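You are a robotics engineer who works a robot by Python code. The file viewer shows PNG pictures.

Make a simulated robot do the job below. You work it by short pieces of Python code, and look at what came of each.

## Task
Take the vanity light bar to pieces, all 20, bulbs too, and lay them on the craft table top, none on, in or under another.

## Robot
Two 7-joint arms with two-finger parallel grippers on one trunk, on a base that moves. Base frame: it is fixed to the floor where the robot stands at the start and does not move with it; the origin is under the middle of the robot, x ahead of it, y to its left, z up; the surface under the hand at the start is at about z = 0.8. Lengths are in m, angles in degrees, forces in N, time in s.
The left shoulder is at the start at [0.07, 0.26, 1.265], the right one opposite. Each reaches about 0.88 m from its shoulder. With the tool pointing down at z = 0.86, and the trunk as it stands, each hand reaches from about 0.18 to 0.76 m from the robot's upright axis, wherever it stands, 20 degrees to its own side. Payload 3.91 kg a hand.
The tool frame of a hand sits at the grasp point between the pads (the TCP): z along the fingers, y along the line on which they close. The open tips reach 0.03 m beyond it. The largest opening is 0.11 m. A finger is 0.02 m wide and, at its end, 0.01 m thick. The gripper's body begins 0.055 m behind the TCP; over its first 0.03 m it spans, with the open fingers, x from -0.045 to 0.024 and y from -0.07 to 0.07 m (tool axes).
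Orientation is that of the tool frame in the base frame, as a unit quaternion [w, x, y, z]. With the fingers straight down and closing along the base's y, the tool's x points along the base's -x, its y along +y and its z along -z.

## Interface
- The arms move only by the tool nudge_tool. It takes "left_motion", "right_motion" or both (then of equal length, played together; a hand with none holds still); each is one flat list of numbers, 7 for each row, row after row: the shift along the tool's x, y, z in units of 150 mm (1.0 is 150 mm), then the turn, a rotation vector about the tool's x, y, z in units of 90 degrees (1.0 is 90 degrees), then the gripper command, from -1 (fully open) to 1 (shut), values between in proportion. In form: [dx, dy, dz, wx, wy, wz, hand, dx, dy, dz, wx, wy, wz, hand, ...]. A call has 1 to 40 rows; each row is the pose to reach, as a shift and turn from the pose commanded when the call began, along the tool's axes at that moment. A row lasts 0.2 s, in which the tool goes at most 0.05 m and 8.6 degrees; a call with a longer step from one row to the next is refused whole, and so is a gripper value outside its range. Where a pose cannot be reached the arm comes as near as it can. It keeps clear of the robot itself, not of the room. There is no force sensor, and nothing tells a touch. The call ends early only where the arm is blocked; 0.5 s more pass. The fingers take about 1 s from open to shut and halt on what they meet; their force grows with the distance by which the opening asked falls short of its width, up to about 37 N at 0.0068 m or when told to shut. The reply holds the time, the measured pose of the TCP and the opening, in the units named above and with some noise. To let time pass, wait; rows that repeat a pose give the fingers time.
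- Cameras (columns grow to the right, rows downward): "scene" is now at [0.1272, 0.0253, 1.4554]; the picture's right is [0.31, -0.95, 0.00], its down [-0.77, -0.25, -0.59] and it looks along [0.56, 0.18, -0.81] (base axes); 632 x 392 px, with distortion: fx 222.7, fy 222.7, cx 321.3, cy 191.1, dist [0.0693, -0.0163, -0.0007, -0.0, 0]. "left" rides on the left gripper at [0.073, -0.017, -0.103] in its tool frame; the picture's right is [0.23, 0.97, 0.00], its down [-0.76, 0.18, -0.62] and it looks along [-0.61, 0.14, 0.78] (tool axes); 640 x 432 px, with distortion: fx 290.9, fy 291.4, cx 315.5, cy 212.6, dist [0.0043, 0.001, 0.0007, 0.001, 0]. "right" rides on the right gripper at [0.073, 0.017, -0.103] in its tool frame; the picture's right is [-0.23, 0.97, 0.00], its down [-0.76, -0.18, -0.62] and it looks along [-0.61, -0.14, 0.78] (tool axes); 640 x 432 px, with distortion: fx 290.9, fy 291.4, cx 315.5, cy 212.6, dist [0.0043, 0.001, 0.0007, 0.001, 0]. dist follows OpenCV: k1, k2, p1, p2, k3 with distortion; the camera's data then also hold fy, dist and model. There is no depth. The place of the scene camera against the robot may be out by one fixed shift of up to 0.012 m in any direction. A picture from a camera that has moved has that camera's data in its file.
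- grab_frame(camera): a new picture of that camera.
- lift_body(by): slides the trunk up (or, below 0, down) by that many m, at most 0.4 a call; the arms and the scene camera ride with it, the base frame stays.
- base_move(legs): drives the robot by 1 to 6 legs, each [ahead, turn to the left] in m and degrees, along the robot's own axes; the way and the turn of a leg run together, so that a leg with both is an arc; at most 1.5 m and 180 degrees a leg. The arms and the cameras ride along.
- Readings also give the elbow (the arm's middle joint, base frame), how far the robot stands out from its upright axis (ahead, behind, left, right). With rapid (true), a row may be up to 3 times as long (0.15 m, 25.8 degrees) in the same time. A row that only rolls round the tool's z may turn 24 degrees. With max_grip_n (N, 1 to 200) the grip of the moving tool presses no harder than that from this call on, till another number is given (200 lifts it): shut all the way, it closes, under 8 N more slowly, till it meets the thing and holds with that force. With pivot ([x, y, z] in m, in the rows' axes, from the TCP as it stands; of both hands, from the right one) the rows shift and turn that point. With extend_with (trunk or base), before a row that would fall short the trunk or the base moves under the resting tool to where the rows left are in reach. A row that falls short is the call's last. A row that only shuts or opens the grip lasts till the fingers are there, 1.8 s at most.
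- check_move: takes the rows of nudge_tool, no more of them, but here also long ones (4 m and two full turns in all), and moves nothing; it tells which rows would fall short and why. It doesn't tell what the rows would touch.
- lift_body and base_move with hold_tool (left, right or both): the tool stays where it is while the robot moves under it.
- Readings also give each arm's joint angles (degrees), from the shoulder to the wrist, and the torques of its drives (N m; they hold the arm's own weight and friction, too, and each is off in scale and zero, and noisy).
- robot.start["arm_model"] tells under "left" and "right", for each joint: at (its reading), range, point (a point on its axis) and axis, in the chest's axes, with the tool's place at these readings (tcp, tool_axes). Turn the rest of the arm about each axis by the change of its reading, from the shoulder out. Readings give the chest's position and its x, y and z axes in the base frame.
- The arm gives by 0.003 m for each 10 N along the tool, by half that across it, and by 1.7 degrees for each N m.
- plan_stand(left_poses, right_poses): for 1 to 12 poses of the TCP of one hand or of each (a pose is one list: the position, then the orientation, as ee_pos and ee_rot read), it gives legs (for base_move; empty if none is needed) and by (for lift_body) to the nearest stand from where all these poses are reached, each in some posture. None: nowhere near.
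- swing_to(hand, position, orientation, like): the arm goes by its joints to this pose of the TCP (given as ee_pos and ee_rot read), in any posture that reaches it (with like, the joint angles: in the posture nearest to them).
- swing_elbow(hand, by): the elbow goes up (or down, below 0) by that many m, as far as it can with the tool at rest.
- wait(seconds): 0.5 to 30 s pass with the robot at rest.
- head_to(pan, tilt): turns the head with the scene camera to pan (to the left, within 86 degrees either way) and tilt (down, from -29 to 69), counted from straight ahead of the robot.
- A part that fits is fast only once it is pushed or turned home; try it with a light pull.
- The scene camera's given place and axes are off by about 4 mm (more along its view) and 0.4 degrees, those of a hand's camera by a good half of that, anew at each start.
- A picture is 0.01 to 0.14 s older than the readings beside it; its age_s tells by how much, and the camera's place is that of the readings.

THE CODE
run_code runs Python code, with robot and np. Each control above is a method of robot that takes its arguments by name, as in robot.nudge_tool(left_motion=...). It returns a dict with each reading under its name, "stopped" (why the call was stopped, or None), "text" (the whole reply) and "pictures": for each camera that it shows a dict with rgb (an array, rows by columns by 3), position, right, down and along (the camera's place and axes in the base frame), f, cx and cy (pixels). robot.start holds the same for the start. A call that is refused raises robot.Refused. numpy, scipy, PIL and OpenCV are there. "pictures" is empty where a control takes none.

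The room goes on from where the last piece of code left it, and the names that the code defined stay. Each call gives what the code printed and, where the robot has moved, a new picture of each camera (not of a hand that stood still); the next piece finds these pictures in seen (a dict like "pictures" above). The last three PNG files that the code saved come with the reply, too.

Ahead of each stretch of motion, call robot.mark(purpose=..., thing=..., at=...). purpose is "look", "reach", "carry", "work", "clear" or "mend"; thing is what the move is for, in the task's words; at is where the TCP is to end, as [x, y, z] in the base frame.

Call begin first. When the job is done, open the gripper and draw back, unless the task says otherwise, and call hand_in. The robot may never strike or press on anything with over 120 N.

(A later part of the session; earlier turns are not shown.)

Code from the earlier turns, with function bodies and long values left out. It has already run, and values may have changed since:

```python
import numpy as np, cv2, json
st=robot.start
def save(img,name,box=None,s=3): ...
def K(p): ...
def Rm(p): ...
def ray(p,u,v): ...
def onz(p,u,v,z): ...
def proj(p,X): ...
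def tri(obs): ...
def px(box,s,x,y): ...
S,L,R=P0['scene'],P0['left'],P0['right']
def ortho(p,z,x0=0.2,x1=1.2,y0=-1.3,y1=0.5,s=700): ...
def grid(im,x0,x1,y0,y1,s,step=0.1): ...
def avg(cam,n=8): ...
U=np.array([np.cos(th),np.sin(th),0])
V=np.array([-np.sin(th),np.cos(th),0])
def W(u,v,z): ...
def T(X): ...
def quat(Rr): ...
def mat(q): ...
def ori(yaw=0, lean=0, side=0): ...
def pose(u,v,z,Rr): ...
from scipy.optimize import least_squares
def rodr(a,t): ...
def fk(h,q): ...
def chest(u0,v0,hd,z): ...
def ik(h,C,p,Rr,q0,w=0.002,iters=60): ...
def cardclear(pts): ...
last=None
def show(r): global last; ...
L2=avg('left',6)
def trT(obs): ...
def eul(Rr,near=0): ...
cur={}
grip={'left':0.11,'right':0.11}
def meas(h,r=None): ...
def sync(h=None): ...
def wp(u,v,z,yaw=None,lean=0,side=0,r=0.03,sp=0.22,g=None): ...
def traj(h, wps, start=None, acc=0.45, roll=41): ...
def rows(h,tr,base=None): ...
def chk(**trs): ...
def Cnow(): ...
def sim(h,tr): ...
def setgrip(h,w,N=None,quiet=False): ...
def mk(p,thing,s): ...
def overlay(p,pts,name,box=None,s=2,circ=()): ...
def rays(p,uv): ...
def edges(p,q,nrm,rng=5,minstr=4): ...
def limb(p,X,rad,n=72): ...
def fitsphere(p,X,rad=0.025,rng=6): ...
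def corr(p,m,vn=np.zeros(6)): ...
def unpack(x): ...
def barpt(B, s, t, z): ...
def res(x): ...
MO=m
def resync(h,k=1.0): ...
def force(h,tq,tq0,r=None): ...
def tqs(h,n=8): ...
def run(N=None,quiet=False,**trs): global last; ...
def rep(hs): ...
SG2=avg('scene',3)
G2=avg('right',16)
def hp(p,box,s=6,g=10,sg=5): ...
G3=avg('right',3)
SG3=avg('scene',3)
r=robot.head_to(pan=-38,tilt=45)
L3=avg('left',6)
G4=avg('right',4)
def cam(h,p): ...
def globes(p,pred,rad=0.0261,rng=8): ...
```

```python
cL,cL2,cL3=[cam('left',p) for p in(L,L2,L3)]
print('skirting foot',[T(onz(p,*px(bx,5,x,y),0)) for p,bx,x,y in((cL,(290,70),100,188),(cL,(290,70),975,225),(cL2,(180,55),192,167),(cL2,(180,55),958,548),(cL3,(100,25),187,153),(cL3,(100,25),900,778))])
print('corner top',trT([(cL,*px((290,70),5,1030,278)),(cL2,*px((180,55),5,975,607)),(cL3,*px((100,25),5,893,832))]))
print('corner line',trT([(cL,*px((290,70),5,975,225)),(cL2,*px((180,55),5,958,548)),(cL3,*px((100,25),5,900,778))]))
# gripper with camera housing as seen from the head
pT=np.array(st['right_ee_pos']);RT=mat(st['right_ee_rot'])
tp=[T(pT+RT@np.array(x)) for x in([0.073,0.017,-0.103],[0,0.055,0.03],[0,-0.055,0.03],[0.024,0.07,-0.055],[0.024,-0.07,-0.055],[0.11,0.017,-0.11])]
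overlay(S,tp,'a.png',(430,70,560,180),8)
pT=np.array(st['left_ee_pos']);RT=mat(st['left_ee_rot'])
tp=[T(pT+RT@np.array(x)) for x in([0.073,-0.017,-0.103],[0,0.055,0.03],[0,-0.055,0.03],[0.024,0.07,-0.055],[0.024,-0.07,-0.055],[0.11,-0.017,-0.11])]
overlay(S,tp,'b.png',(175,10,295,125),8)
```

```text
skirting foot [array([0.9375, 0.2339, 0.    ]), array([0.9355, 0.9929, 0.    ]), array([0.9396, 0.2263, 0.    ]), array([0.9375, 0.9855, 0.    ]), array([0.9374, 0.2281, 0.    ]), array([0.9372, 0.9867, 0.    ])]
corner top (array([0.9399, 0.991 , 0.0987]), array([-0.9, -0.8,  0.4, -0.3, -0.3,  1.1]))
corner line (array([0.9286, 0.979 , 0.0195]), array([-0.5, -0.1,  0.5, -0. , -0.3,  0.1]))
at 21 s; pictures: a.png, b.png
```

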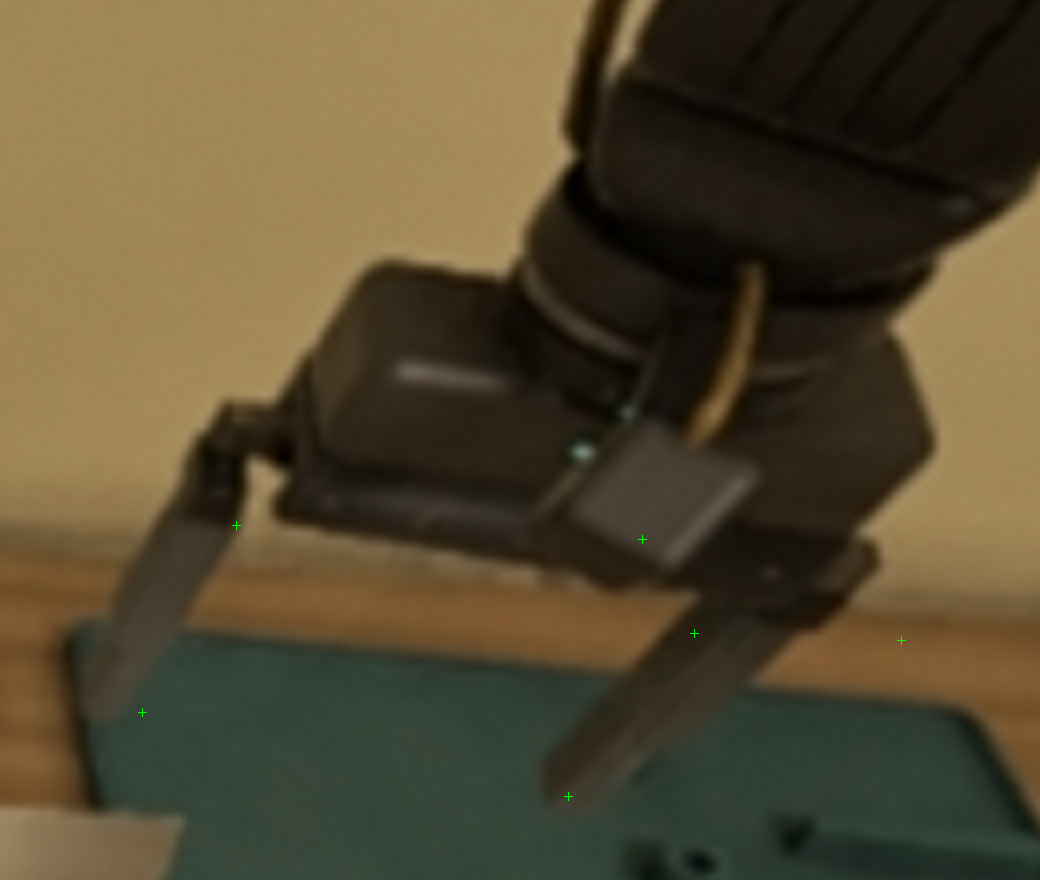

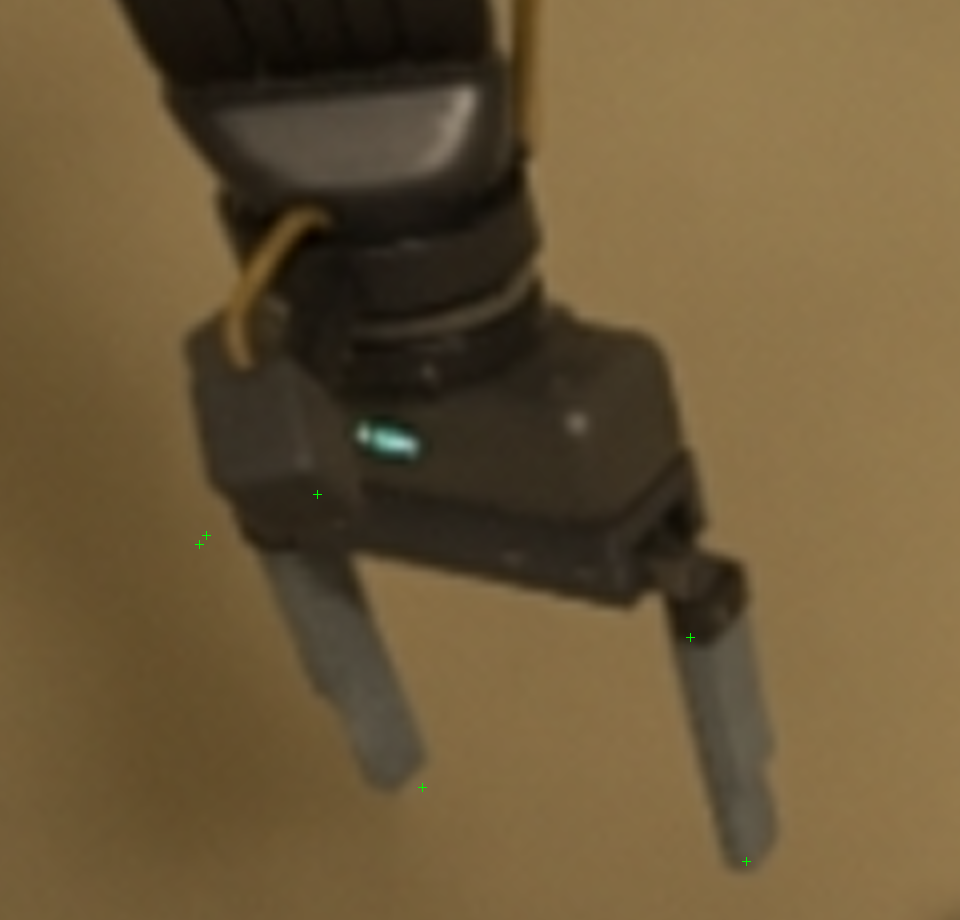

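```python
mk("reach","bulb",[0.8355,-0.0813,0.893])
run(right=traj('right',[wp(0.8355,-0.0813,0.893,5,sp=0.12)]))
setgrip('right',0,N=18)
tq0=last['right_joint torques']
Ga=avg('right',3);globes(cam('right',Ga),[(0.8357,-0.0811+k*0.0897,0.88) for k in(-1,0,1)])
mk("work","bulb",[0.8355,-0.0813,0.897])
def twist(h,dyaw,dz,rate=20):
    n=int(np.ceil(abs(dyaw)/rate))+1
    w=np.ones(n);w[0]=w[-1]=0.5;f=np.cumsum(w)/w.sum()
    return [np.r_[cur[h]+np.array([0,0,dz*x,dyaw*x,0,0]),grip[h]] for x in f]
try:
    run(right=twist('right',100,0.004))
except robot.Refused as e:
    print('refused',e)
print(force('right',last['right_joint torques'],tq0))
```

```text
t21.8 right [ 0.8364 -0.0822  0.8929  5.0678 -0.0979  0.1291] err [ 0.9 -0.9 -0.1  0.1 -0.1  0.1] w 0.0758 elb [ 0.668 -0.22   1.256] 
    q [91.7, 43.8, -121.9, 65.3, -62.1, 13.6, 144.4] tq [15.12, 0.18, 6.14, 0.54, -0.03, -0.04, -0.33] cz 1.265
t23.6 right [ 0.8348 -0.081   0.8944  5.0677  0.0156  0.1135] err [-0.7  0.3  1.4  0.1  0.   0.1] w 0.0507 elb [ 0.667 -0.22   1.258] 
    q [91.7, 44.0, -121.7, 65.7, -62.1, 13.3, 144.4] tq [14.75, 1.22, 5.4, 0.24, -0.41, -0.22, -0.32] cz 1.265
globe [ 0.8365 -0.1718  0.8811] 66
globe [ 0.8363 -0.0837  0.8815] 57
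globe [0.8365 0.008  0.8811] 65
t25.3 right [  0.8361  -0.0801   0.8953 104.8574  -0.0101  -0.4132] err [ 0.6  1.2 -1.7 -0.1 -0.  -0.4] w 0.0507 elb [ 0.665 -0.223  1.261] 
    q [91.9, 43.8, -123.3, 66.1, -60.5, 13.4, 45.7] tq [15.6, 0.02, 5.73, 0.37, -0.71, 0.36, -0.31] cz 1.2715
[-2.8  0.4  3.4]
at 25 s; pictures: scene, right
```

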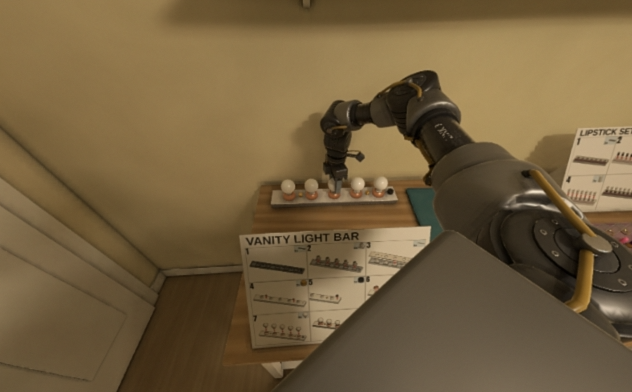

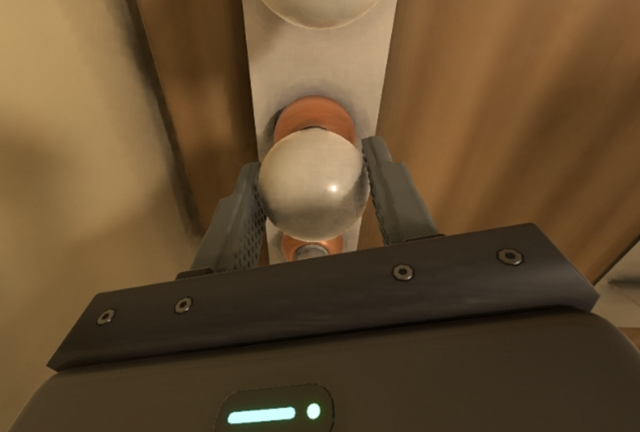

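```python
Gb=avg('right',3)
mk("work","bulb",[0.8355,-0.0813,0.904])
run(right=traj('right',[wp(0.8355,-0.0813,0.904,sp=0.02)]))
print(force('right',last['right_joint torques'],tq0))
Gc=avg('right',3)
save(np.hstack([Gb['rgb'][:280,170:470],Gc['rgb'][:280,170:470]]),'a.png',None,2)
```

```text
t26.2 right [  0.8368  -0.0805   0.9028 104.6022  -0.1935  -0.1229] err [ 1.3  0.8 -1.2 -0.4 -0.2 -0.1] w 0.0507 elb [ 0.67  -0.222  1.27 ] 
    q [92.8, 43.9, -123.2, 66.4, -61.6, 13.7, 45.7] tq [17.0, -0.98, 6.69, 0.07, -0.04, 0.16, -0.34] cz 1.2714
[-0.8  2.3  4.1]
at 26 s; pictures: scene, right, a.png
```

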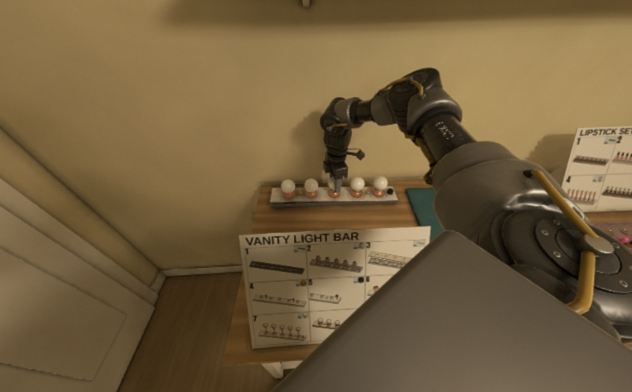

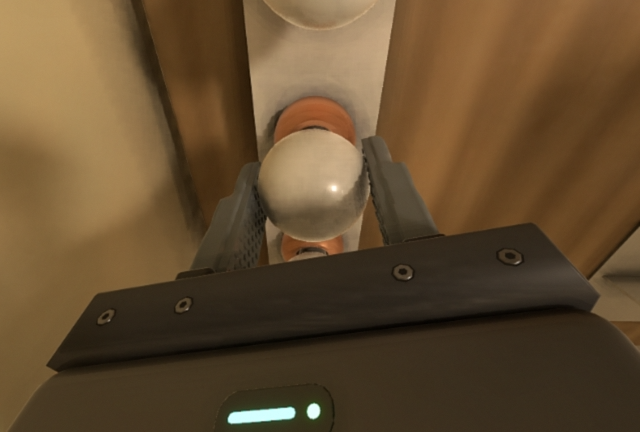

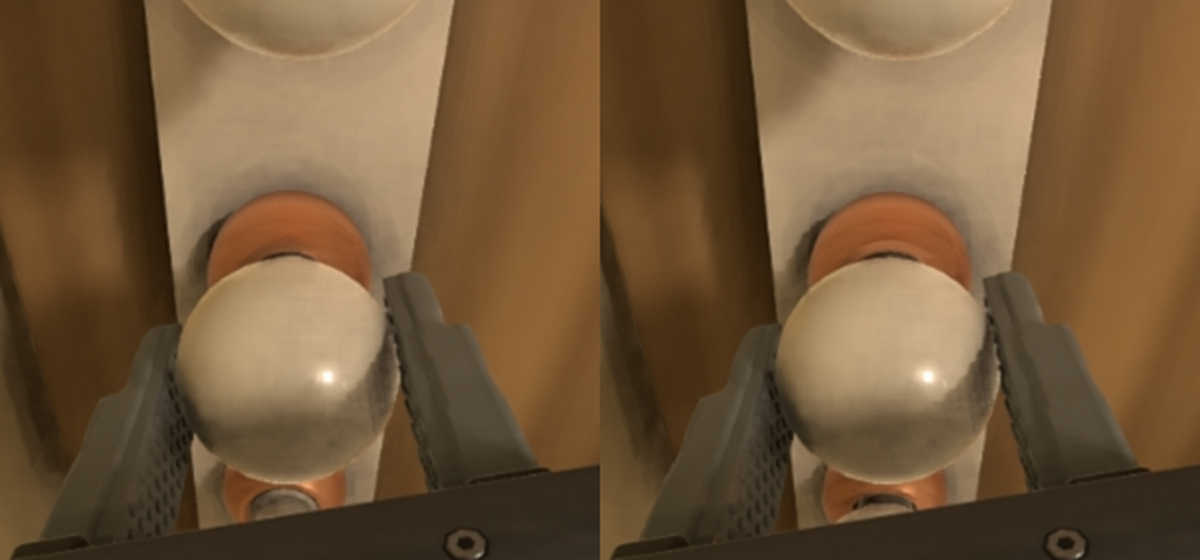

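```python
Sc=avg('scene',10);Gc=avg('right',8)
save(Sc['rgb'],'a.png',(255,165,415,220),8)
def fitcircle(p,X,rad,rng=5,arc=None):
    ang=np.linspace(0,2*np.pi,120,endpoint=False)
    P=X+rad*(np.outer(np.cos(ang),U)+np.outer(np.sin(ang),V));q=proj(p,P);n=q-q.mean(0);n/=np.linalg.norm(n,axis=1)[:,None]
    return q,n
# cup outline against the globe in the three deep-grip pictures
for nm,p in(('Ga',Ga),('Gb',Gb),('Gc',Gc)):
    c0=np.array([315,136.]);ang=np.radians(np.arange(-160,-19,3));n=np.c_[np.cos(ang),np.sin(ang)]
    pp=dict(p);f=p['rgb'].astype('f');red=(f[:,:,0]-f[:,:,1])/(f[:,:,0]+f[:,:,1]+1)*400;pp['rgb']=np.dstack([red]*3)
    e=edges(pp,c0+40*n,n,5,3)
    s=least_squares(lambda x:np.linalg.norm(e-x[:2],axis=1)-x[2],[315,136,40],loss='soft_l1',f_scale=0.2)
    q=np.array([314,185.])+55*np.c_[np.cos(np.radians(np.arange(0,360,4))),np.sin(np.radians(np.arange(0,360,4)))];n2=(q-[314,185])/55
    e2=edges(p,q,n2,4);s2=least_squares(lambda x:np.linalg.norm(e2-x[:2],axis=1)-x[2],[314,185,55],loss='cauchy',f_scale=0.2)
    print(nm,'cup',s.x,'top',s.x[1]-s.x[2],len(e),'globe',s2.x)
save(np.hstack([Ga['rgb'][85:160,260:370],Gb['rgb'][85:160,260:370],Gc['rgb'][85:160,260:370]]),'b.png',None,4)
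```

```text
Ga cup [315.4517 135.0555  40.9686] top 94.08692162994355 47 globe [313.436  184.9154  56.3654]
Gb cup [313.7284 136.875   42.2027] top 94.67233447929169 46 globe [313.2752 185.1334  56.4559]
Gc cup [313.9333 137.434   41.986 ] top 95.44800851489188 47 globe [313.3334 185.0738  56.442 ]
at 26 s; pictures: a.png, b.png
```

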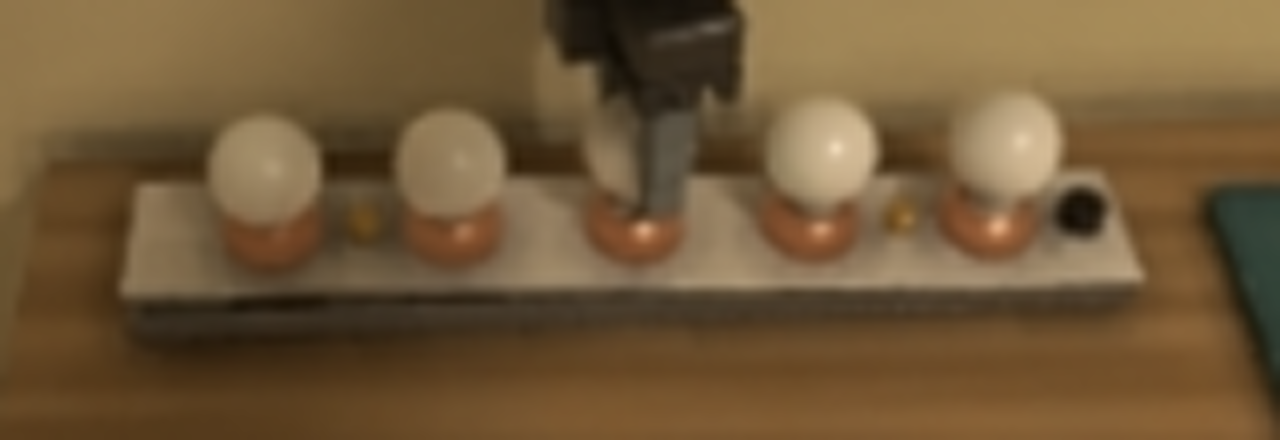

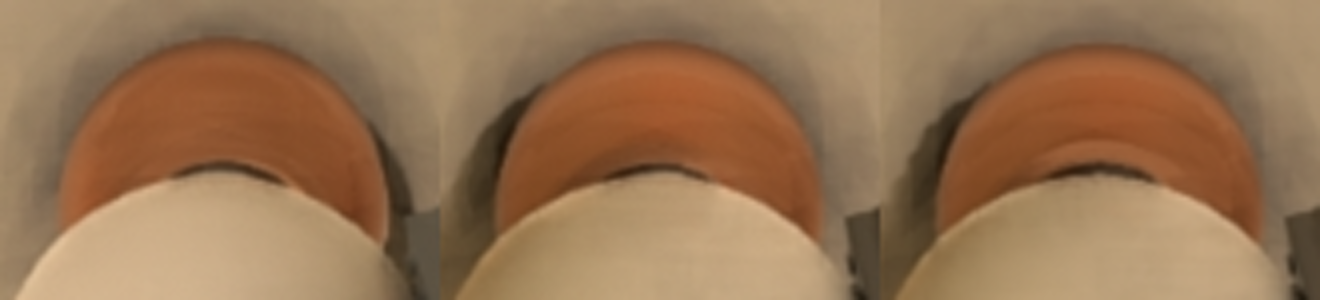

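```python
mk("carry","vanity light bar",[0.63,-0.05,0.8935])
t=traj('right',[wp(0.8355,-0.0813,0.8935,sp=0.03,r=0),wp(0.76,-0.07,0.8935,sp=0.08)])
sim('right',t+traj('right',[wp(0.63,-0.05,0.8935)],start=t[-1][:6]))
run(right=t)
Gd=avg('right',3);Sd=avg('scene',4)
save(Sd['rgb'],'a.png',(255,165,415,240),8)
```

```text
right sim: err 0.0001 card 0.105 minelbow 65 q [  91.   49. -118.  116.  -65.  -11.   84.] elbow [ 0.665 -0.257  1.262]
t28.3 right [  0.7629  -0.0674   0.8965 104.6012  -0.1765  -0.791 ] err [ 2.9  2.6  3.  -0.4 -0.2 -0.8] w 0.0509 elb [ 0.664 -0.256  1.267] 
    q [92.6, 49.3, -118.8, 87.9, -63.0, 1.9, 59.1] tq [9.89, -1.2, 5.65, 5.35, -0.29, 1.97, -0.3] cz 1.2712
at 28 s; pictures: scene, right, a.png
```

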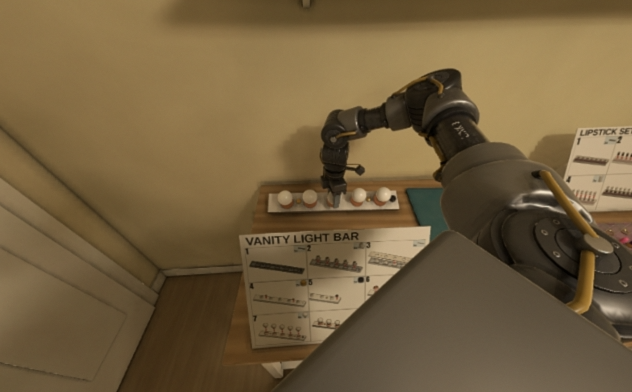

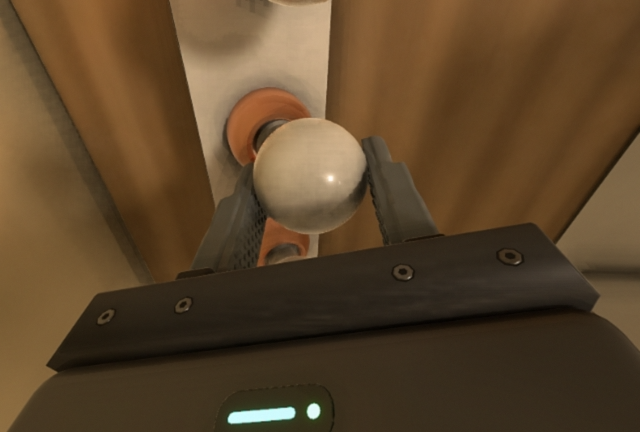

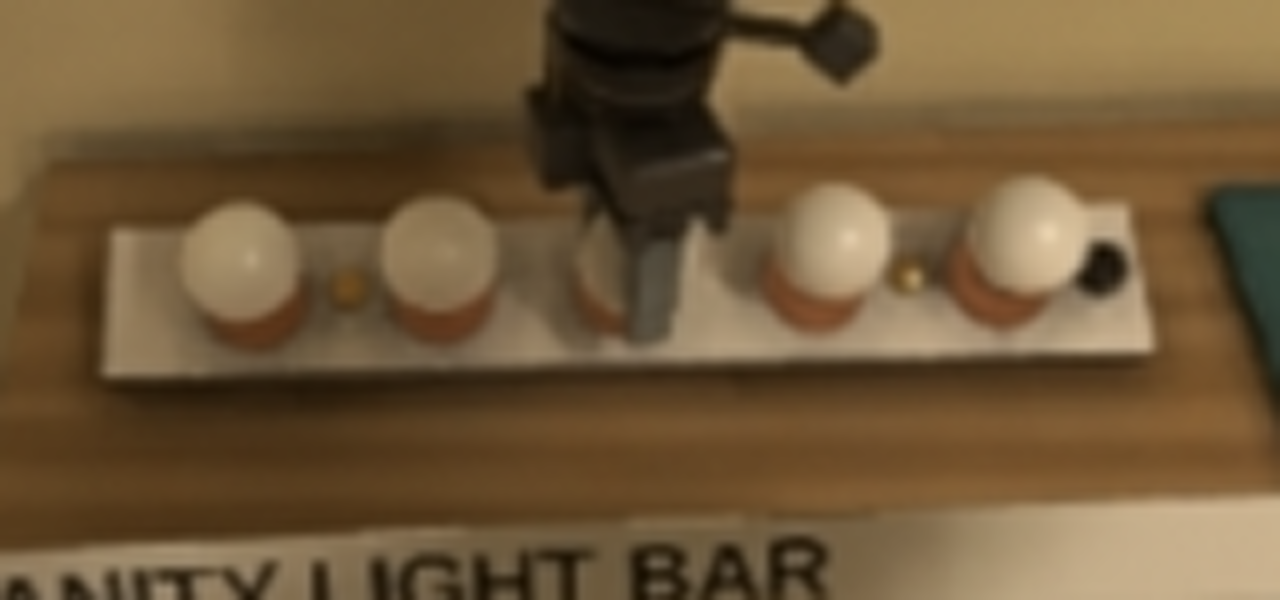

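```python
print(force('right',last['right_joint torques'],[14.0,-1.5,6.3,1.7,-0.1,0.05,-0.32]))
cG=cam('right',Gd)
g=globes(cG,[(0.763,-0.070,0.877)],rng=10)
for nm,p,pr in(('Gc',cam('right',Gc),(0.8368,-0.0805,0.889)),): globes(p,[pr],rng=10)
def linefit(p,a,b,rng=5,n=40):
    a=np.array(a,float);b=np.array(b,float);d=(b-a)/np.linalg.norm(b-a);nr=np.array([-d[1],d[0]])
    e=edges(p,np.linspace(a,b,n),np.tile(nr,(n,1)),rng);r_=(Rm(p).T@rays(p,e).T).T
    w=np.ones(len(r_))
    for i in range(6):
        nn=np.linalg.svd(r_*w[:,None])[2][-1];rs=r_@nn*291;w=1/(1+(rs/0.3)**2)
    return nn,r_[w>0.5]
n1,_=linefit(cG,(172,3),(213,200));n2,_=linefit(cG,(332,5),(326,112))
ax=np.cross(n1,n2);ax/=np.linalg.norm(ax);print('bar axis',T(ax))
print('cam',T(cG['position']),'planes',T(n1),T(n2))
for tilt in (20,25,30,35):
    t_=np.radians(tilt);up=np.array([-np.sin(t_),0,np.cos(t_)]);ac=np.array([np.cos(t_),0,np.sin(t_)])
    c_=g[0]-0.0582*up
    print(tilt,'front foot',c_-0.038*ac-0.0227*up,[round(float((c_+s*0.038*ac-T(cG['position']))@T(nn)),4) for s,nn in((1,n1),(-1,n2))])
```

```text
[-9.6  1.4 -3. ]
globe [ 0.766  -0.0743  0.8853] 43
globe [ 0.8387 -0.0824  0.8896] 42
bar axis [0.0109 0.9999 0.0124]
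cam [ 0.7637 -0.1453  1.0002] planes [ 0.9211 -0.0149  0.389 ] [ 0.9995 -0.0106 -0.0303]
20 front foot [ 0.7579 -0.0743  0.7963] [-0.0086, -0.0087]
25 front foot [ 0.7657 -0.0743  0.796 ] [-0.0035, -0.0027]
30 front foot [ 0.7735 -0.0743  0.7963] [0.0013, 0.0033]
35 front foot [ 0.7812 -0.0743  0.7973] [0.0057, 0.0094]
at 28 s; pictures: none, as the robot has not moved
```

```python
mk("mend","vanity light bar",[0.807,-0.070,0.893])
t=traj('right',[wp(0.785,-0.070,0.8975,sp=0.04,r=0.012),wp(0.8065,-0.070,0.8925,sp=0.03)])
run(right=t)
print(force('right',last['right_joint torques'],[14.8,-0.8,6.2,0.8,-0.1,0.05,-0.32]))
Ge=avg('right',3);Se=avg('scene',4)
save(Se['rgb'],'a.png',(255,165,415,240),8)
g=globes(cam('right',Ge),[(0.809,-0.073,0.881)],rng=10)
```

```text
t30.4 right [  0.8029  -0.0698   0.8948 104.6041  -0.166    1.1165] err [-3.6  0.2  2.3 -0.4 -0.2  1.1] w 0.0509 elb [ 0.669 -0.228  1.26 ] 
    q [91.4, 45.1, -119.8, 73.4, -63.4, 9.7, 50.3] tq [14.82, 0.71, 6.37, -1.55, 1.35, -2.15, -0.33] cz 1.2701
[11.7  0.5 -7.4]
at 30 s; pictures: scene, right, a.png
```

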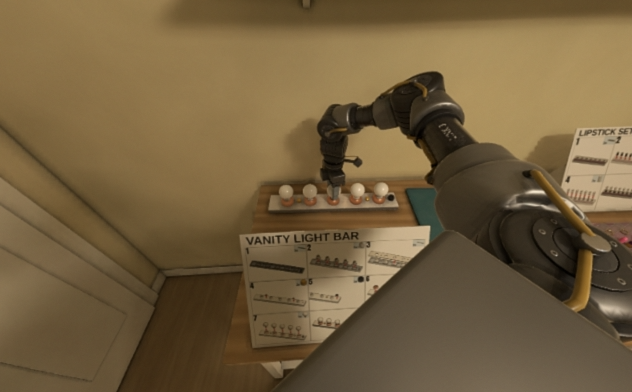

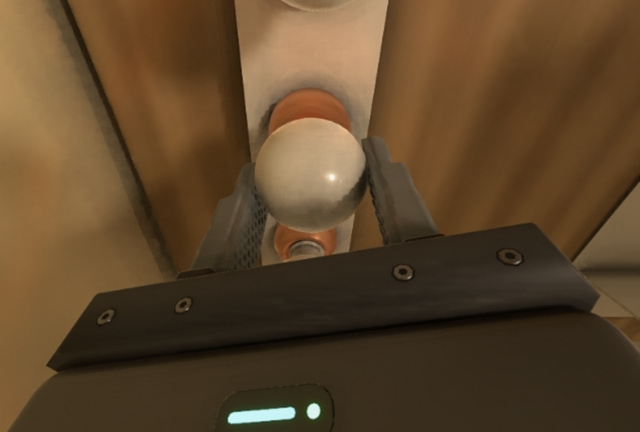

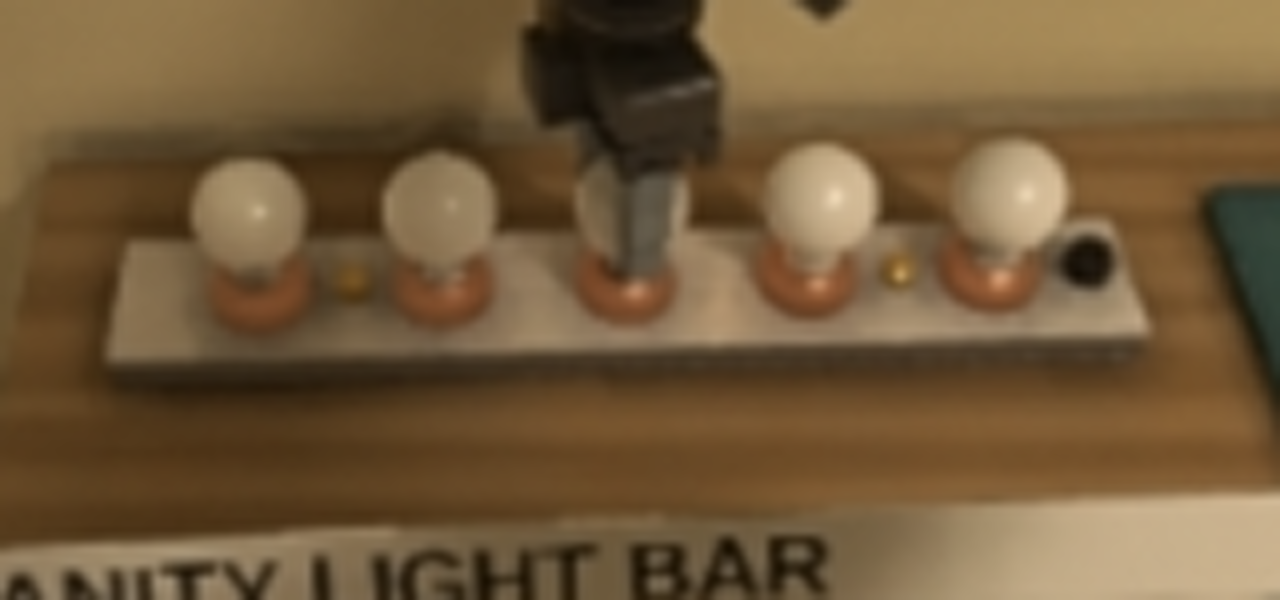

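```python
cG=cam('right',Ge)
def globe_at(p,uv,rpx,rad=0.0261):
    o,d=ray(p,*uv);X=o+d*rad/np.sin(np.arctan(rpx/291))
    for i in range(2):
        f=fitsphere(p,X,rad,6 if i==0 else 3);X=p['position']+Rm(p).T@f[0]*rad/np.sin(f[1])
    return T(X),f[2]
g,n=globe_at(cG,(310,174),56);print(g,n,'tcp',meas('right'))
n1,_=linefit(cG,(235,3),(248,155));n2,_=linefit(cG,(388,3),(369,130))
ax=np.cross(n1,n2);ax/=np.linalg.norm(ax);print('bar axis',T(ax))
def tiltscan(cG,g,n1,n2,ts):
  for tilt in ts:
    t_=np.radians(tilt);up=np.array([-np.sin(t_),0,np.cos(t_)]);ac=np.array([np.cos(t_),0,np.sin(t_)])
    c_=g-0.0582*up
    print(tilt,'front foot',c_-0.038*ac-0.0227*up,[round(float((c_+s*0.038*ac-T(cG['position']))@T(nn)),4) for s,nn in((1,n1),(-1,n2))])
tiltscan(cG,g,n1,n2,(0,2,4,6))
```

```text
[ 0.8039 -0.0738  0.8814] 42 tcp [  0.8029  -0.0698   0.8948 104.6041  -0.166    1.1165]
bar axis [0.0154 0.9999 0.0023]
0 front foot [ 0.7659 -0.0738  0.8005] [-0.0011, -0.0021]
2 front foot [ 0.7687 -0.0738  0.7992] [0.0011, 0.0002]
4 front foot [ 0.7716 -0.0738  0.7981] [0.0033, 0.0025]
6 front foot [ 0.7746 -0.0738  0.797 ] [0.0055, 0.0048]
at 30 s; pictures: none, as the robot has not moved
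```

```python
mk("mend","bulb",[0.806,-0.0738,0.893])
setgrip('right',0.068)
Gf=avg('right',3);cG=cam('right',Gf)
g,n=globe_at(cG,(312,174),56);print(g,n)
n1,_=linefit(cG,(237,3),(250,155),7);n2,_=linefit(cG,(390,3),(371,130),7)
ax=np.cross(n1,n2);ax/=np.linalg.norm(ax);print('bar axis',T(ax));tiltscan(cG,g,n1,n2,(0,2))
```

```text
t31.3 right [  0.8075  -0.07     0.8921 104.7606  -0.0613   0.0968] err [ 1.   0.  -0.4 -0.2 -0.1  0.1] w 0.0677 elb [ 0.668 -0.231  1.262] 
    q [91.2, 45.3, -119.7, 73.6, -62.5, 8.7, 50.3] tq [15.0, 0.7, 6.5, 1.26, -0.01, -0.12, -0.27] cz 1.2715
[ 0.8051 -0.0736  0.8806] 51
bar axis [ 0.1098  0.7909 -0.602 ]
0 front foot [ 0.7671 -0.0736  0.7997] [0.0037, 0.0009]
2 front foot [ 0.7699 -0.0736  0.7984] [0.0015, -0.0013]
at 31 s; pictures: scene, right
```

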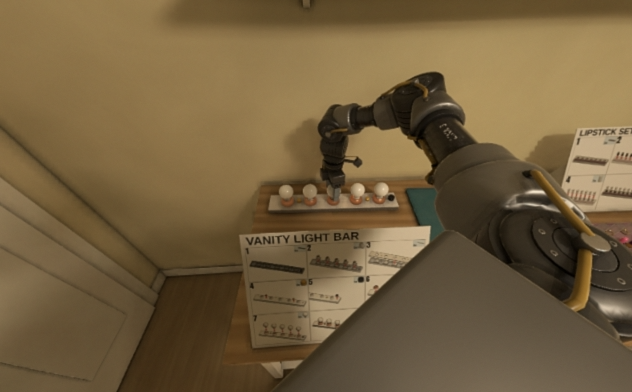

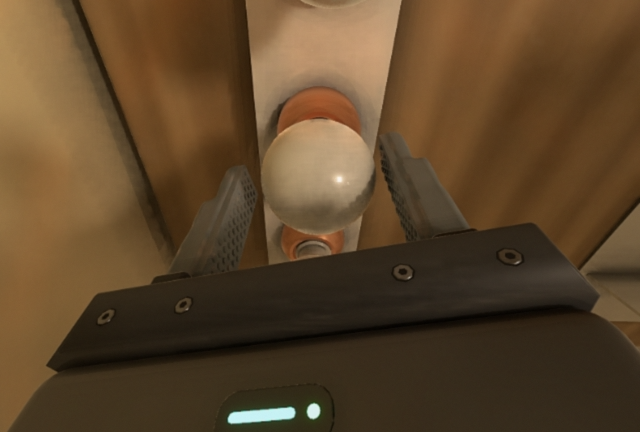

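```python
mk("reach","bulb",[0.8035,-0.074,0.893])
run(right=traj('right',[wp(0.8035,-0.074,0.8935,sp=0.03)]),quiet=True)
setgrip('right',0,N=15)
Gg=avg('right',3);tq0=last['right_joint torques'];Rg=last
mk("work","bulb",[0.8035,-0.074,0.896])
run(right=twist('right',100,0.001));Gh=avg('right',3);Rh=last;print(force('right',last['right_joint torques'],tq0))
run(right=twist('right',100,0.001));Gi=avg('right',3);Ri=last;print(force('right',last['right_joint torques'],tq0))
for p in(Gg,Gh,Gi): print(globe_at(cam('right',p),(313,185),56))
save(np.hstack([Gg['rgb'][:280,200:430],Gh['rgb'][:280,200:430],Gi['rgb'][:280,200:430]]),'a.png',None,2)
```

```text
t33.7 right [  0.8038  -0.0736   0.8932 104.7604  -0.1936  -0.1226] err [ 0.3  0.4 -0.3 -0.2 -0.2 -0.1] w 0.0506 elb [ 0.668 -0.235  1.268] 
    q [93.2, 45.7, -123.5, 76.0, -60.0, 9.2, 52.4] tq [14.33, -0.58, 6.36, 0.56, 0.02, -0.14, -0.34] cz 1.2711
t35.4 right [  0.8045  -0.0749   0.8946 204.824   -0.0047   0.3622] err [ 1.  -0.9  0.1 -0.2 -0.   0.4] w 0.0506 elb [ 0.668 -0.235  1.271] 
    q [93.4, 45.7, -123.8, 76.1, -60.0, 9.3, -47.7] tq [15.15, -1.92, 7.28, 1.08, 0.66, 0.38, -0.39] cz 1.2713
[-1.2  2.9  0.9]
t36.9 right [  0.8046  -0.0746   0.8949 304.9213   0.2312   0.3421] err [ 1.1 -0.6 -0.6 -0.1  0.2  0.3] w 0.0506 elb [ 0.668 -0.235  1.282] 
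    q [95.8, 45.0, -128.9, 77.5, -56.3, 10.7, -145.5] tq [15.06, -1.53, 6.32, 0.88, -0.07, 0.46, -0.37] cz 1.2715
[-2.5  0.5  2.6]
(array([ 0.8051, -0.0744,  0.8821]), np.int64(41))
(array([ 0.8055, -0.0748,  0.8819]), np.int64(50))
(array([ 0.8034, -0.0739,  0.8827]), np.int64(61))
at 37 s; pictures: scene, right, a.png
```

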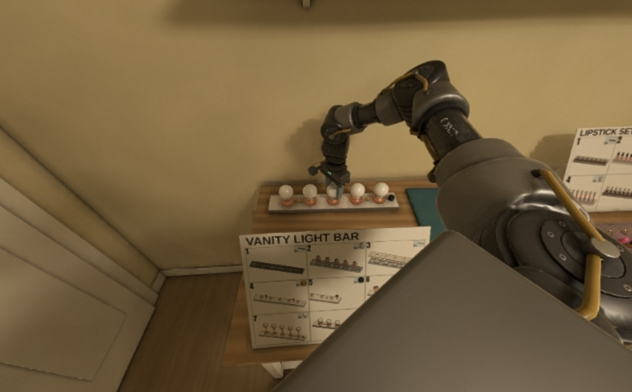

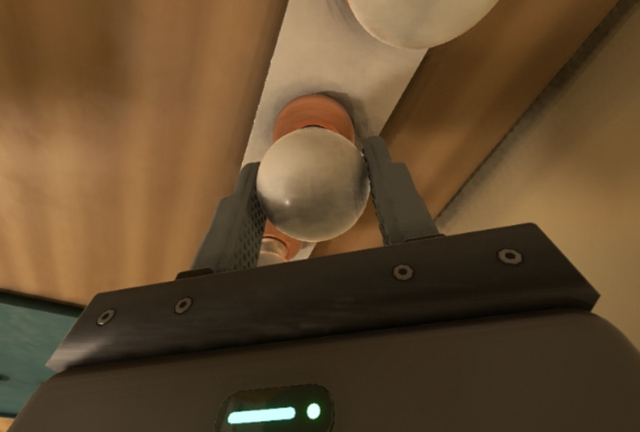

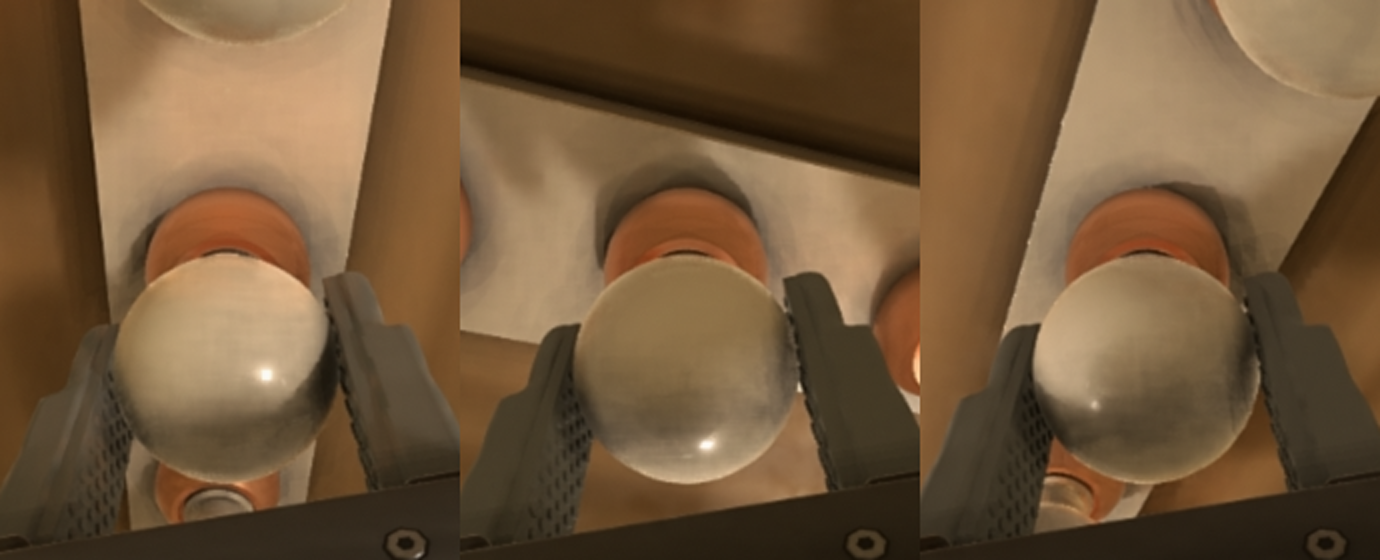

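```python
def width_at(p,l1,l2,z):
    n1,_=linefit(p,*l1,4);n2,_=linefit(p,*l2,4);o=T(p['position']);us=[]
    for nn in(T(n1),T(n2)):
        us.append(o[0]-(nn[1]*(-0.074-o[1])+nn[2]*(z-o[2]))/nn[0])
    return us,abs(us[0]-us[1])
for nm,p,l1,l2 in(('Gg',Gg,((240,3),(252,155)),((395,3),(375,130))),('Gi',Gi,((288,3),(244,160)),((428,52),(383,135)))):
    c_=cam('right',p);g,_=globe_at(c_,(313,185),56);us,w=width_at(c_,l1,l2,0.8227);h=c_['position'][2]-0.8227
    print(nm,g,us,w,'cover z if 0.0758 wide',c_['position'][2]-h*0.0758/w,'globe above cover',g[2]-(c_['position'][2]-h*0.0758/w))
print(globe_at(cam('right',Gi),(425,-15),70))
save(Gh['rgb'],'a.png',(0,0,640,280),2)
```

```text
Gg [ 0.8051 -0.0744  0.8821] [np.float64(0.8437588351779118), np.float64(0.7684534331540971)] 0.07530540202381475 cover z if 0.0758 wide 0.8215586912586822 globe above cover 0.060503402113316285
Gi [ 0.8034 -0.0739  0.8827] [np.float64(0.767153284130181), np.float64(0.8421803224778636)] 0.07502703834768254 cover z if 0.0758 wide 0.8209055908499099 globe above cover 0.06176644627904415
Traceback (most recent call last):
  File "code32", line 10, in <module>
    print(globe_at(cam('right',Gi),(425,-15),70))
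          ~~~~~~~~^^^^^^^^^^^^^^^^^^^^^^^^^^^^^^
  File "code29", line 6, in globe_at
    f=fitsphere(p,X,rad,6 if i==0 else 3);X=p['position']+Rm(p).T@f[0]*rad/np.sin(f[1])
                                                                  ~^^^
TypeError: 'NoneType' object is not subscriptable
at 37 s; pictures: none, as the robot has not moved
```

```python
mk("work","bulb",[0.8035,-0.074,0.9005])
run(right=traj('right',[wp(0.8035,-0.074,0.9005,sp=0.03)]));print(force('right',last['right_joint torques'],tq0))
Gj=avg('right',3)
c_=cam('right',Gj);g,_=globe_at(c_,(313,185),56);us,w=width_at(c_,((288,3),(244,160)),((428,52),(383,135)),0.8227);h=c_['position'][2]-0.8227
print(g,us,w,'cover z',c_['position'][2]-h*0.0758/w,'globe above cover',g[2]-(c_['position'][2]-h*0.0758/w))
save(np.hstack([Gi['rgb'][:280,170:470],Gj['rgb'][:280,170:470]]),'a.png',None,2)
```

```text
t37.6 right [  0.8031  -0.0737   0.8976 304.8779   0.1878   0.4486] err [-0.4  0.3 -2.9 -0.1  0.2  0.4] w 0.0506 elb [ 0.667 -0.232  1.285] 
    q [96.3, 45.2, -128.9, 77.8, -56.7, 10.8, -145.4] tq [15.79, -0.66, 6.91, 1.14, -0.13, 0.15, -0.32] cz 1.2714
[-1.8 -0.   3.9]
[ 0.803  -0.0739  0.8865] [np.float64(0.7665522141805485), np.float64(0.8432772001749383)] 0.07672498599438982 cover z 0.8248456209788695 globe above cover 0.06160979733208927
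at 38 s; pictures: scene, right, a.png
```

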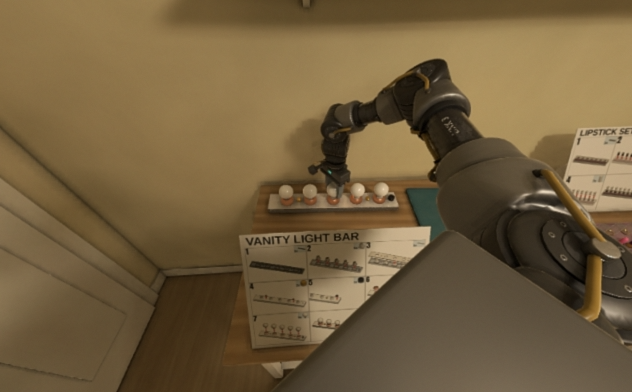

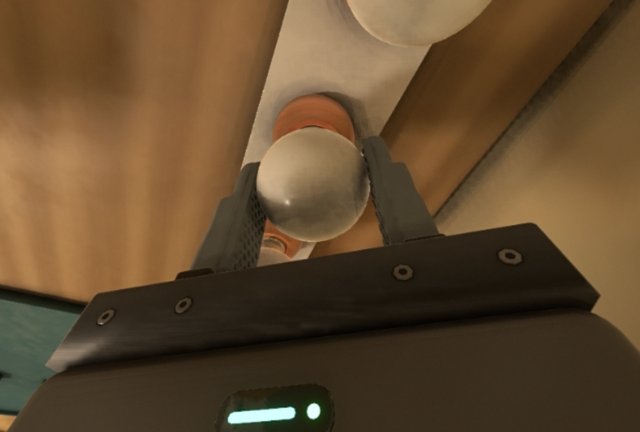

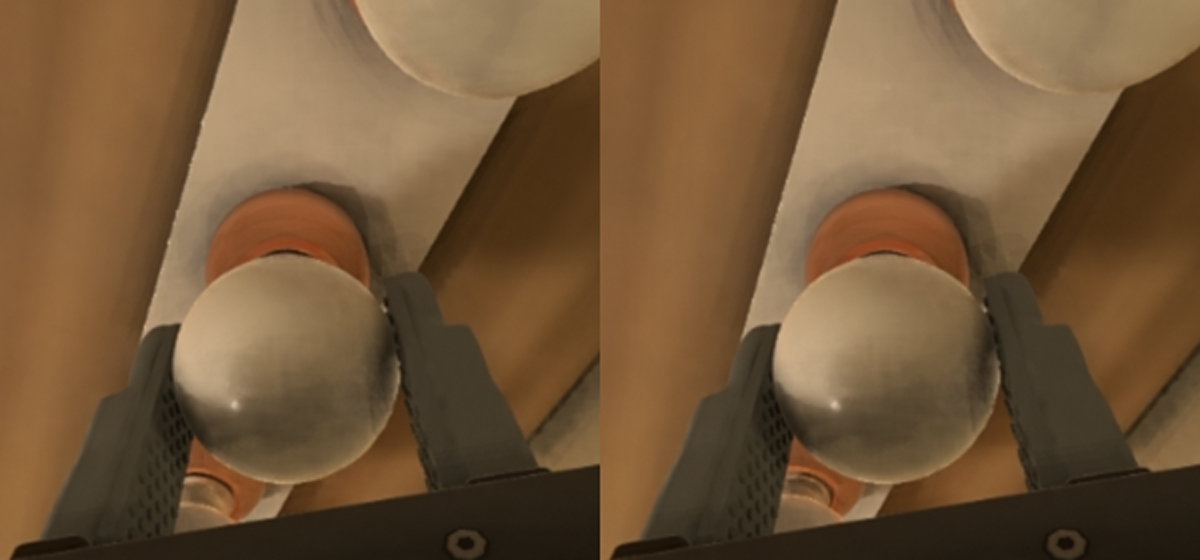

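```python
for nm,p,u0,v0 in(('Ga 20deg',Ga,0.8363,-0.0818),('Gh 220deg',Gh,0.8055,-0.0748)):
    print(nm);globes(cam('right',p),[(u0,v0+k*0.0897,0.881) for k in(-1,0,1)],rng=6)
save(np.vstack([Ga['rgb'][:280],Gh['rgb'][:280]]),'a.png',None,2)
```

```text
Ga 20deg
globe [ 0.8365 -0.1718  0.8811] 66
globe [ 0.8362 -0.0837  0.8815] 57
globe [0.8365 0.008  0.8812] 69
Gh 220deg
globe [ 0.8034 -0.1649  0.8796] 29
globe [ 0.8054 -0.0748  0.8818] 47
globe [0.8061 0.0152 0.8796] 70
at 38 s; pictures: a.png
```

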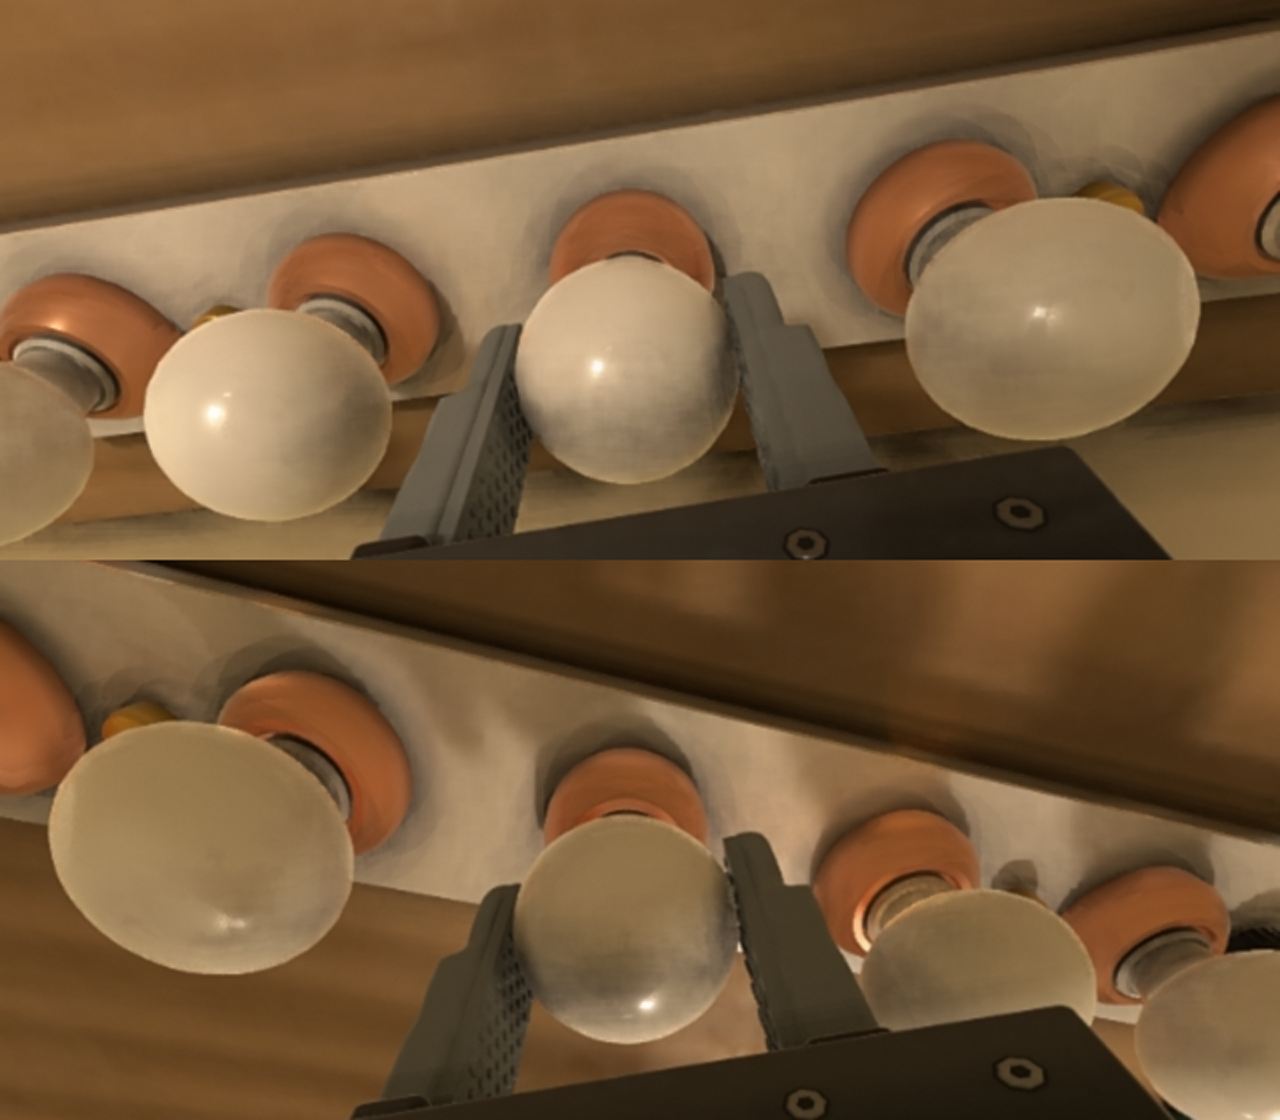

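```python
mk("work","bulb",[0.8035,-0.074,0.8955])
run(right=traj('right',[wp(0.8035,-0.074,0.8955,sp=0.03)]),quiet=True)
setgrip('right',0.068,quiet=True)
def spin(h,dyaw,dz=0,N=None,rate=23,quiet=False,dp=(0,0)):
    # a pure roll, split in calls under 180 deg
    n=int(np.ceil(abs(dyaw)/172))
    for i in range(n):
        d=dyaw/n;k=int(np.ceil(abs(d)/rate))
        tr=[np.r_[cur[h]+np.array([dp[0]/n,dp[1]/n,dz/n,d,0,0])*x,grip[h]] for x in np.arange(1,k+1)/k]
        run(N=N,quiet=quiet or i<n-1,**{h:tr})
spin('right',-308)
Gk=avg('right',3);gs=globes(cam('right',Gk),[(0.805,-0.0745+k*0.0897,0.881+(k==0)*0.003) for k in(-1,0,1)],rng=7)
```

```text
t42.7 right [ 0.8045 -0.0741  0.8953 -3.3362 -0.0927  0.3503] err [ 1.  -0.1 -0.2 -0.3 -0.1  0.4] w 0.0678 elb [ 0.665 -0.25   1.233] 
    q [83.1, 48.6, -101.4, 72.6, -72.6, 0.6, 152.8] tq [14.52, 2.56, 6.85, 2.6, -0.08, -0.01, -0.37] cz 1.2698
globe [ 0.8027 -0.1637  0.8802] 45
globe [ 0.8039 -0.074   0.8824] 59
globe [0.8052 0.0159 0.8803] 72
at 43 s; pictures: scene, right
```

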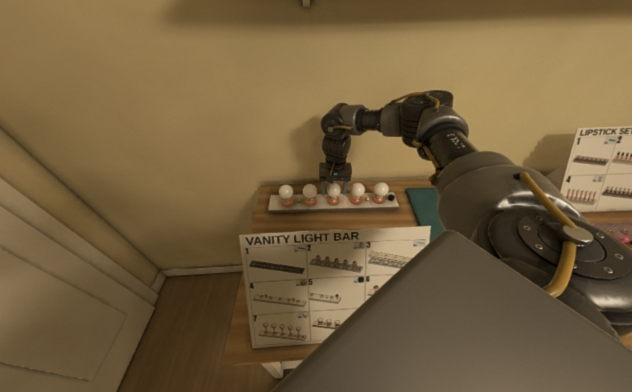

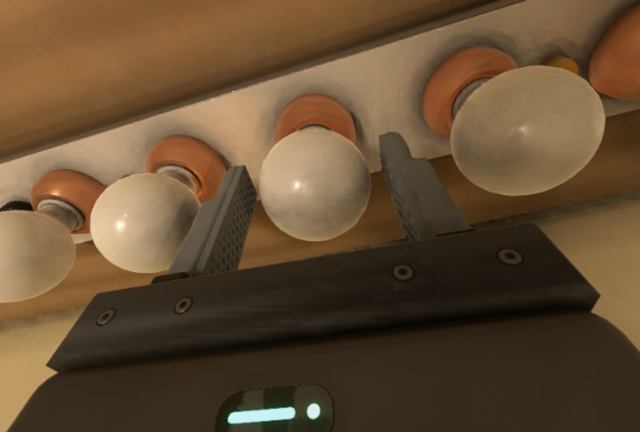

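```python
setgrip('right',0,N=15)
tq0=np.array(last['right_joint torques']);z0=meas('right')[2]
logs=[]
mk("work","bulb",[0.8035,-0.074,0.8997])
for i in range(2):
    spin('right',92,0.00065+(0.002 if i==0 else 0),quiet=True);p=avg('right',3);logs.append((p,last))
    print(np.round(meas('right'),4),'dz err',round((meas('right')[2]-cur['right'][2])*1e3,1),force('right',last['right_joint torques'],tq0),last['right_joint torques'][6])
globes(cam('right',p),[(0.804,-0.074+k*0.0897,0.881+(k==0)*0.004) for k in(-1,0,1)],rng=7);
```

```text
t44.1 right [ 0.8032 -0.0747  0.8957 -2.9934  0.1068 -0.1219] err [-0.3 -0.7  0.2  0.   0.1 -0.1] w 0.0508 elb [ 0.66  -0.248  1.23 ] 
    q [83.1, 48.3, -101.5, 72.5, -72.9, 0.4, 152.7] tq [13.93, 2.25, 6.99, 2.61, -0.11, 0.2, -0.3] cz 1.2697
[ 0.8034 -0.0746  0.8961 89.0941 -0.1149 -0.3969] dz err -2.0 [-0.3  0.5  3.4] -0.39
[  0.8035  -0.0736   0.8975 180.8034  -0.1254  -0.1027] dz err -1.3 [-0.   0.5  3.1] -0.34
globe [ 0.8036 -0.1637  0.8801] 52
globe [ 0.8035 -0.0735  0.8844] 45
globe [0.806  0.0161 0.8802] 69
at 47 s; pictures: scene, right
```

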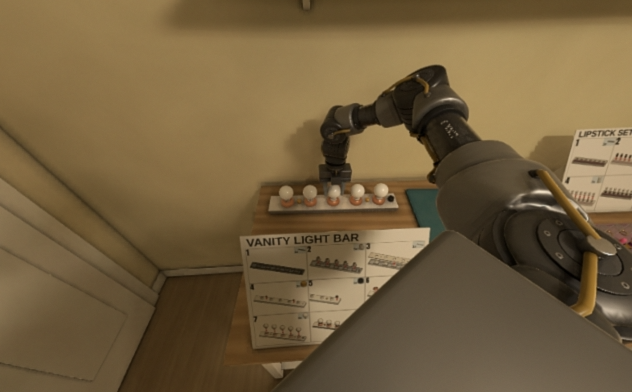

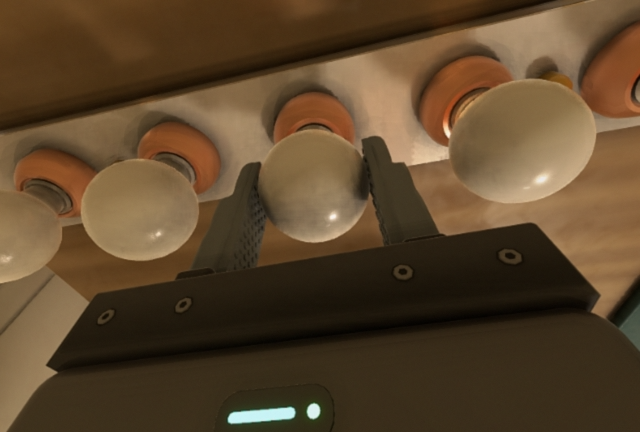

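```python
for i in range(2):
    spin('right',69,0.0006,quiet=True);p=avg('right',3);logs.append((p,last))
    print(np.round(meas('right'),4),'dz err',round((meas('right')[2]-cur['right'][2])*1e3,1),force('right',last['right_joint torques'],tq0),last['right_joint torques'][6],last['right_joint angles'])
    print(globe_at(cam('right',p),(313,185),56))
```

```text
[  0.8038  -0.0754   0.8969 250.0329   0.2355   0.1006] dz err -2.5 [ 1.8 -0.   3.4] -0.37 [95.0, 45.0, -127.4, 76.6, -57.7, 10.8, -91.6]
(array([ 0.8035, -0.0745,  0.8858]), np.int64(53))
[  0.804   -0.0744   0.8988 319.0602   0.2812  -0.1611] dz err -1.2 [1.1 0.5 3.2] -0.34 [98.0, 43.6, -134.2, 78.1, -52.9, 12.9, -157.5]
(array([ 0.8036, -0.0754,  0.8865]), np.int64(51))
at 49 s; pictures: scene, right
```

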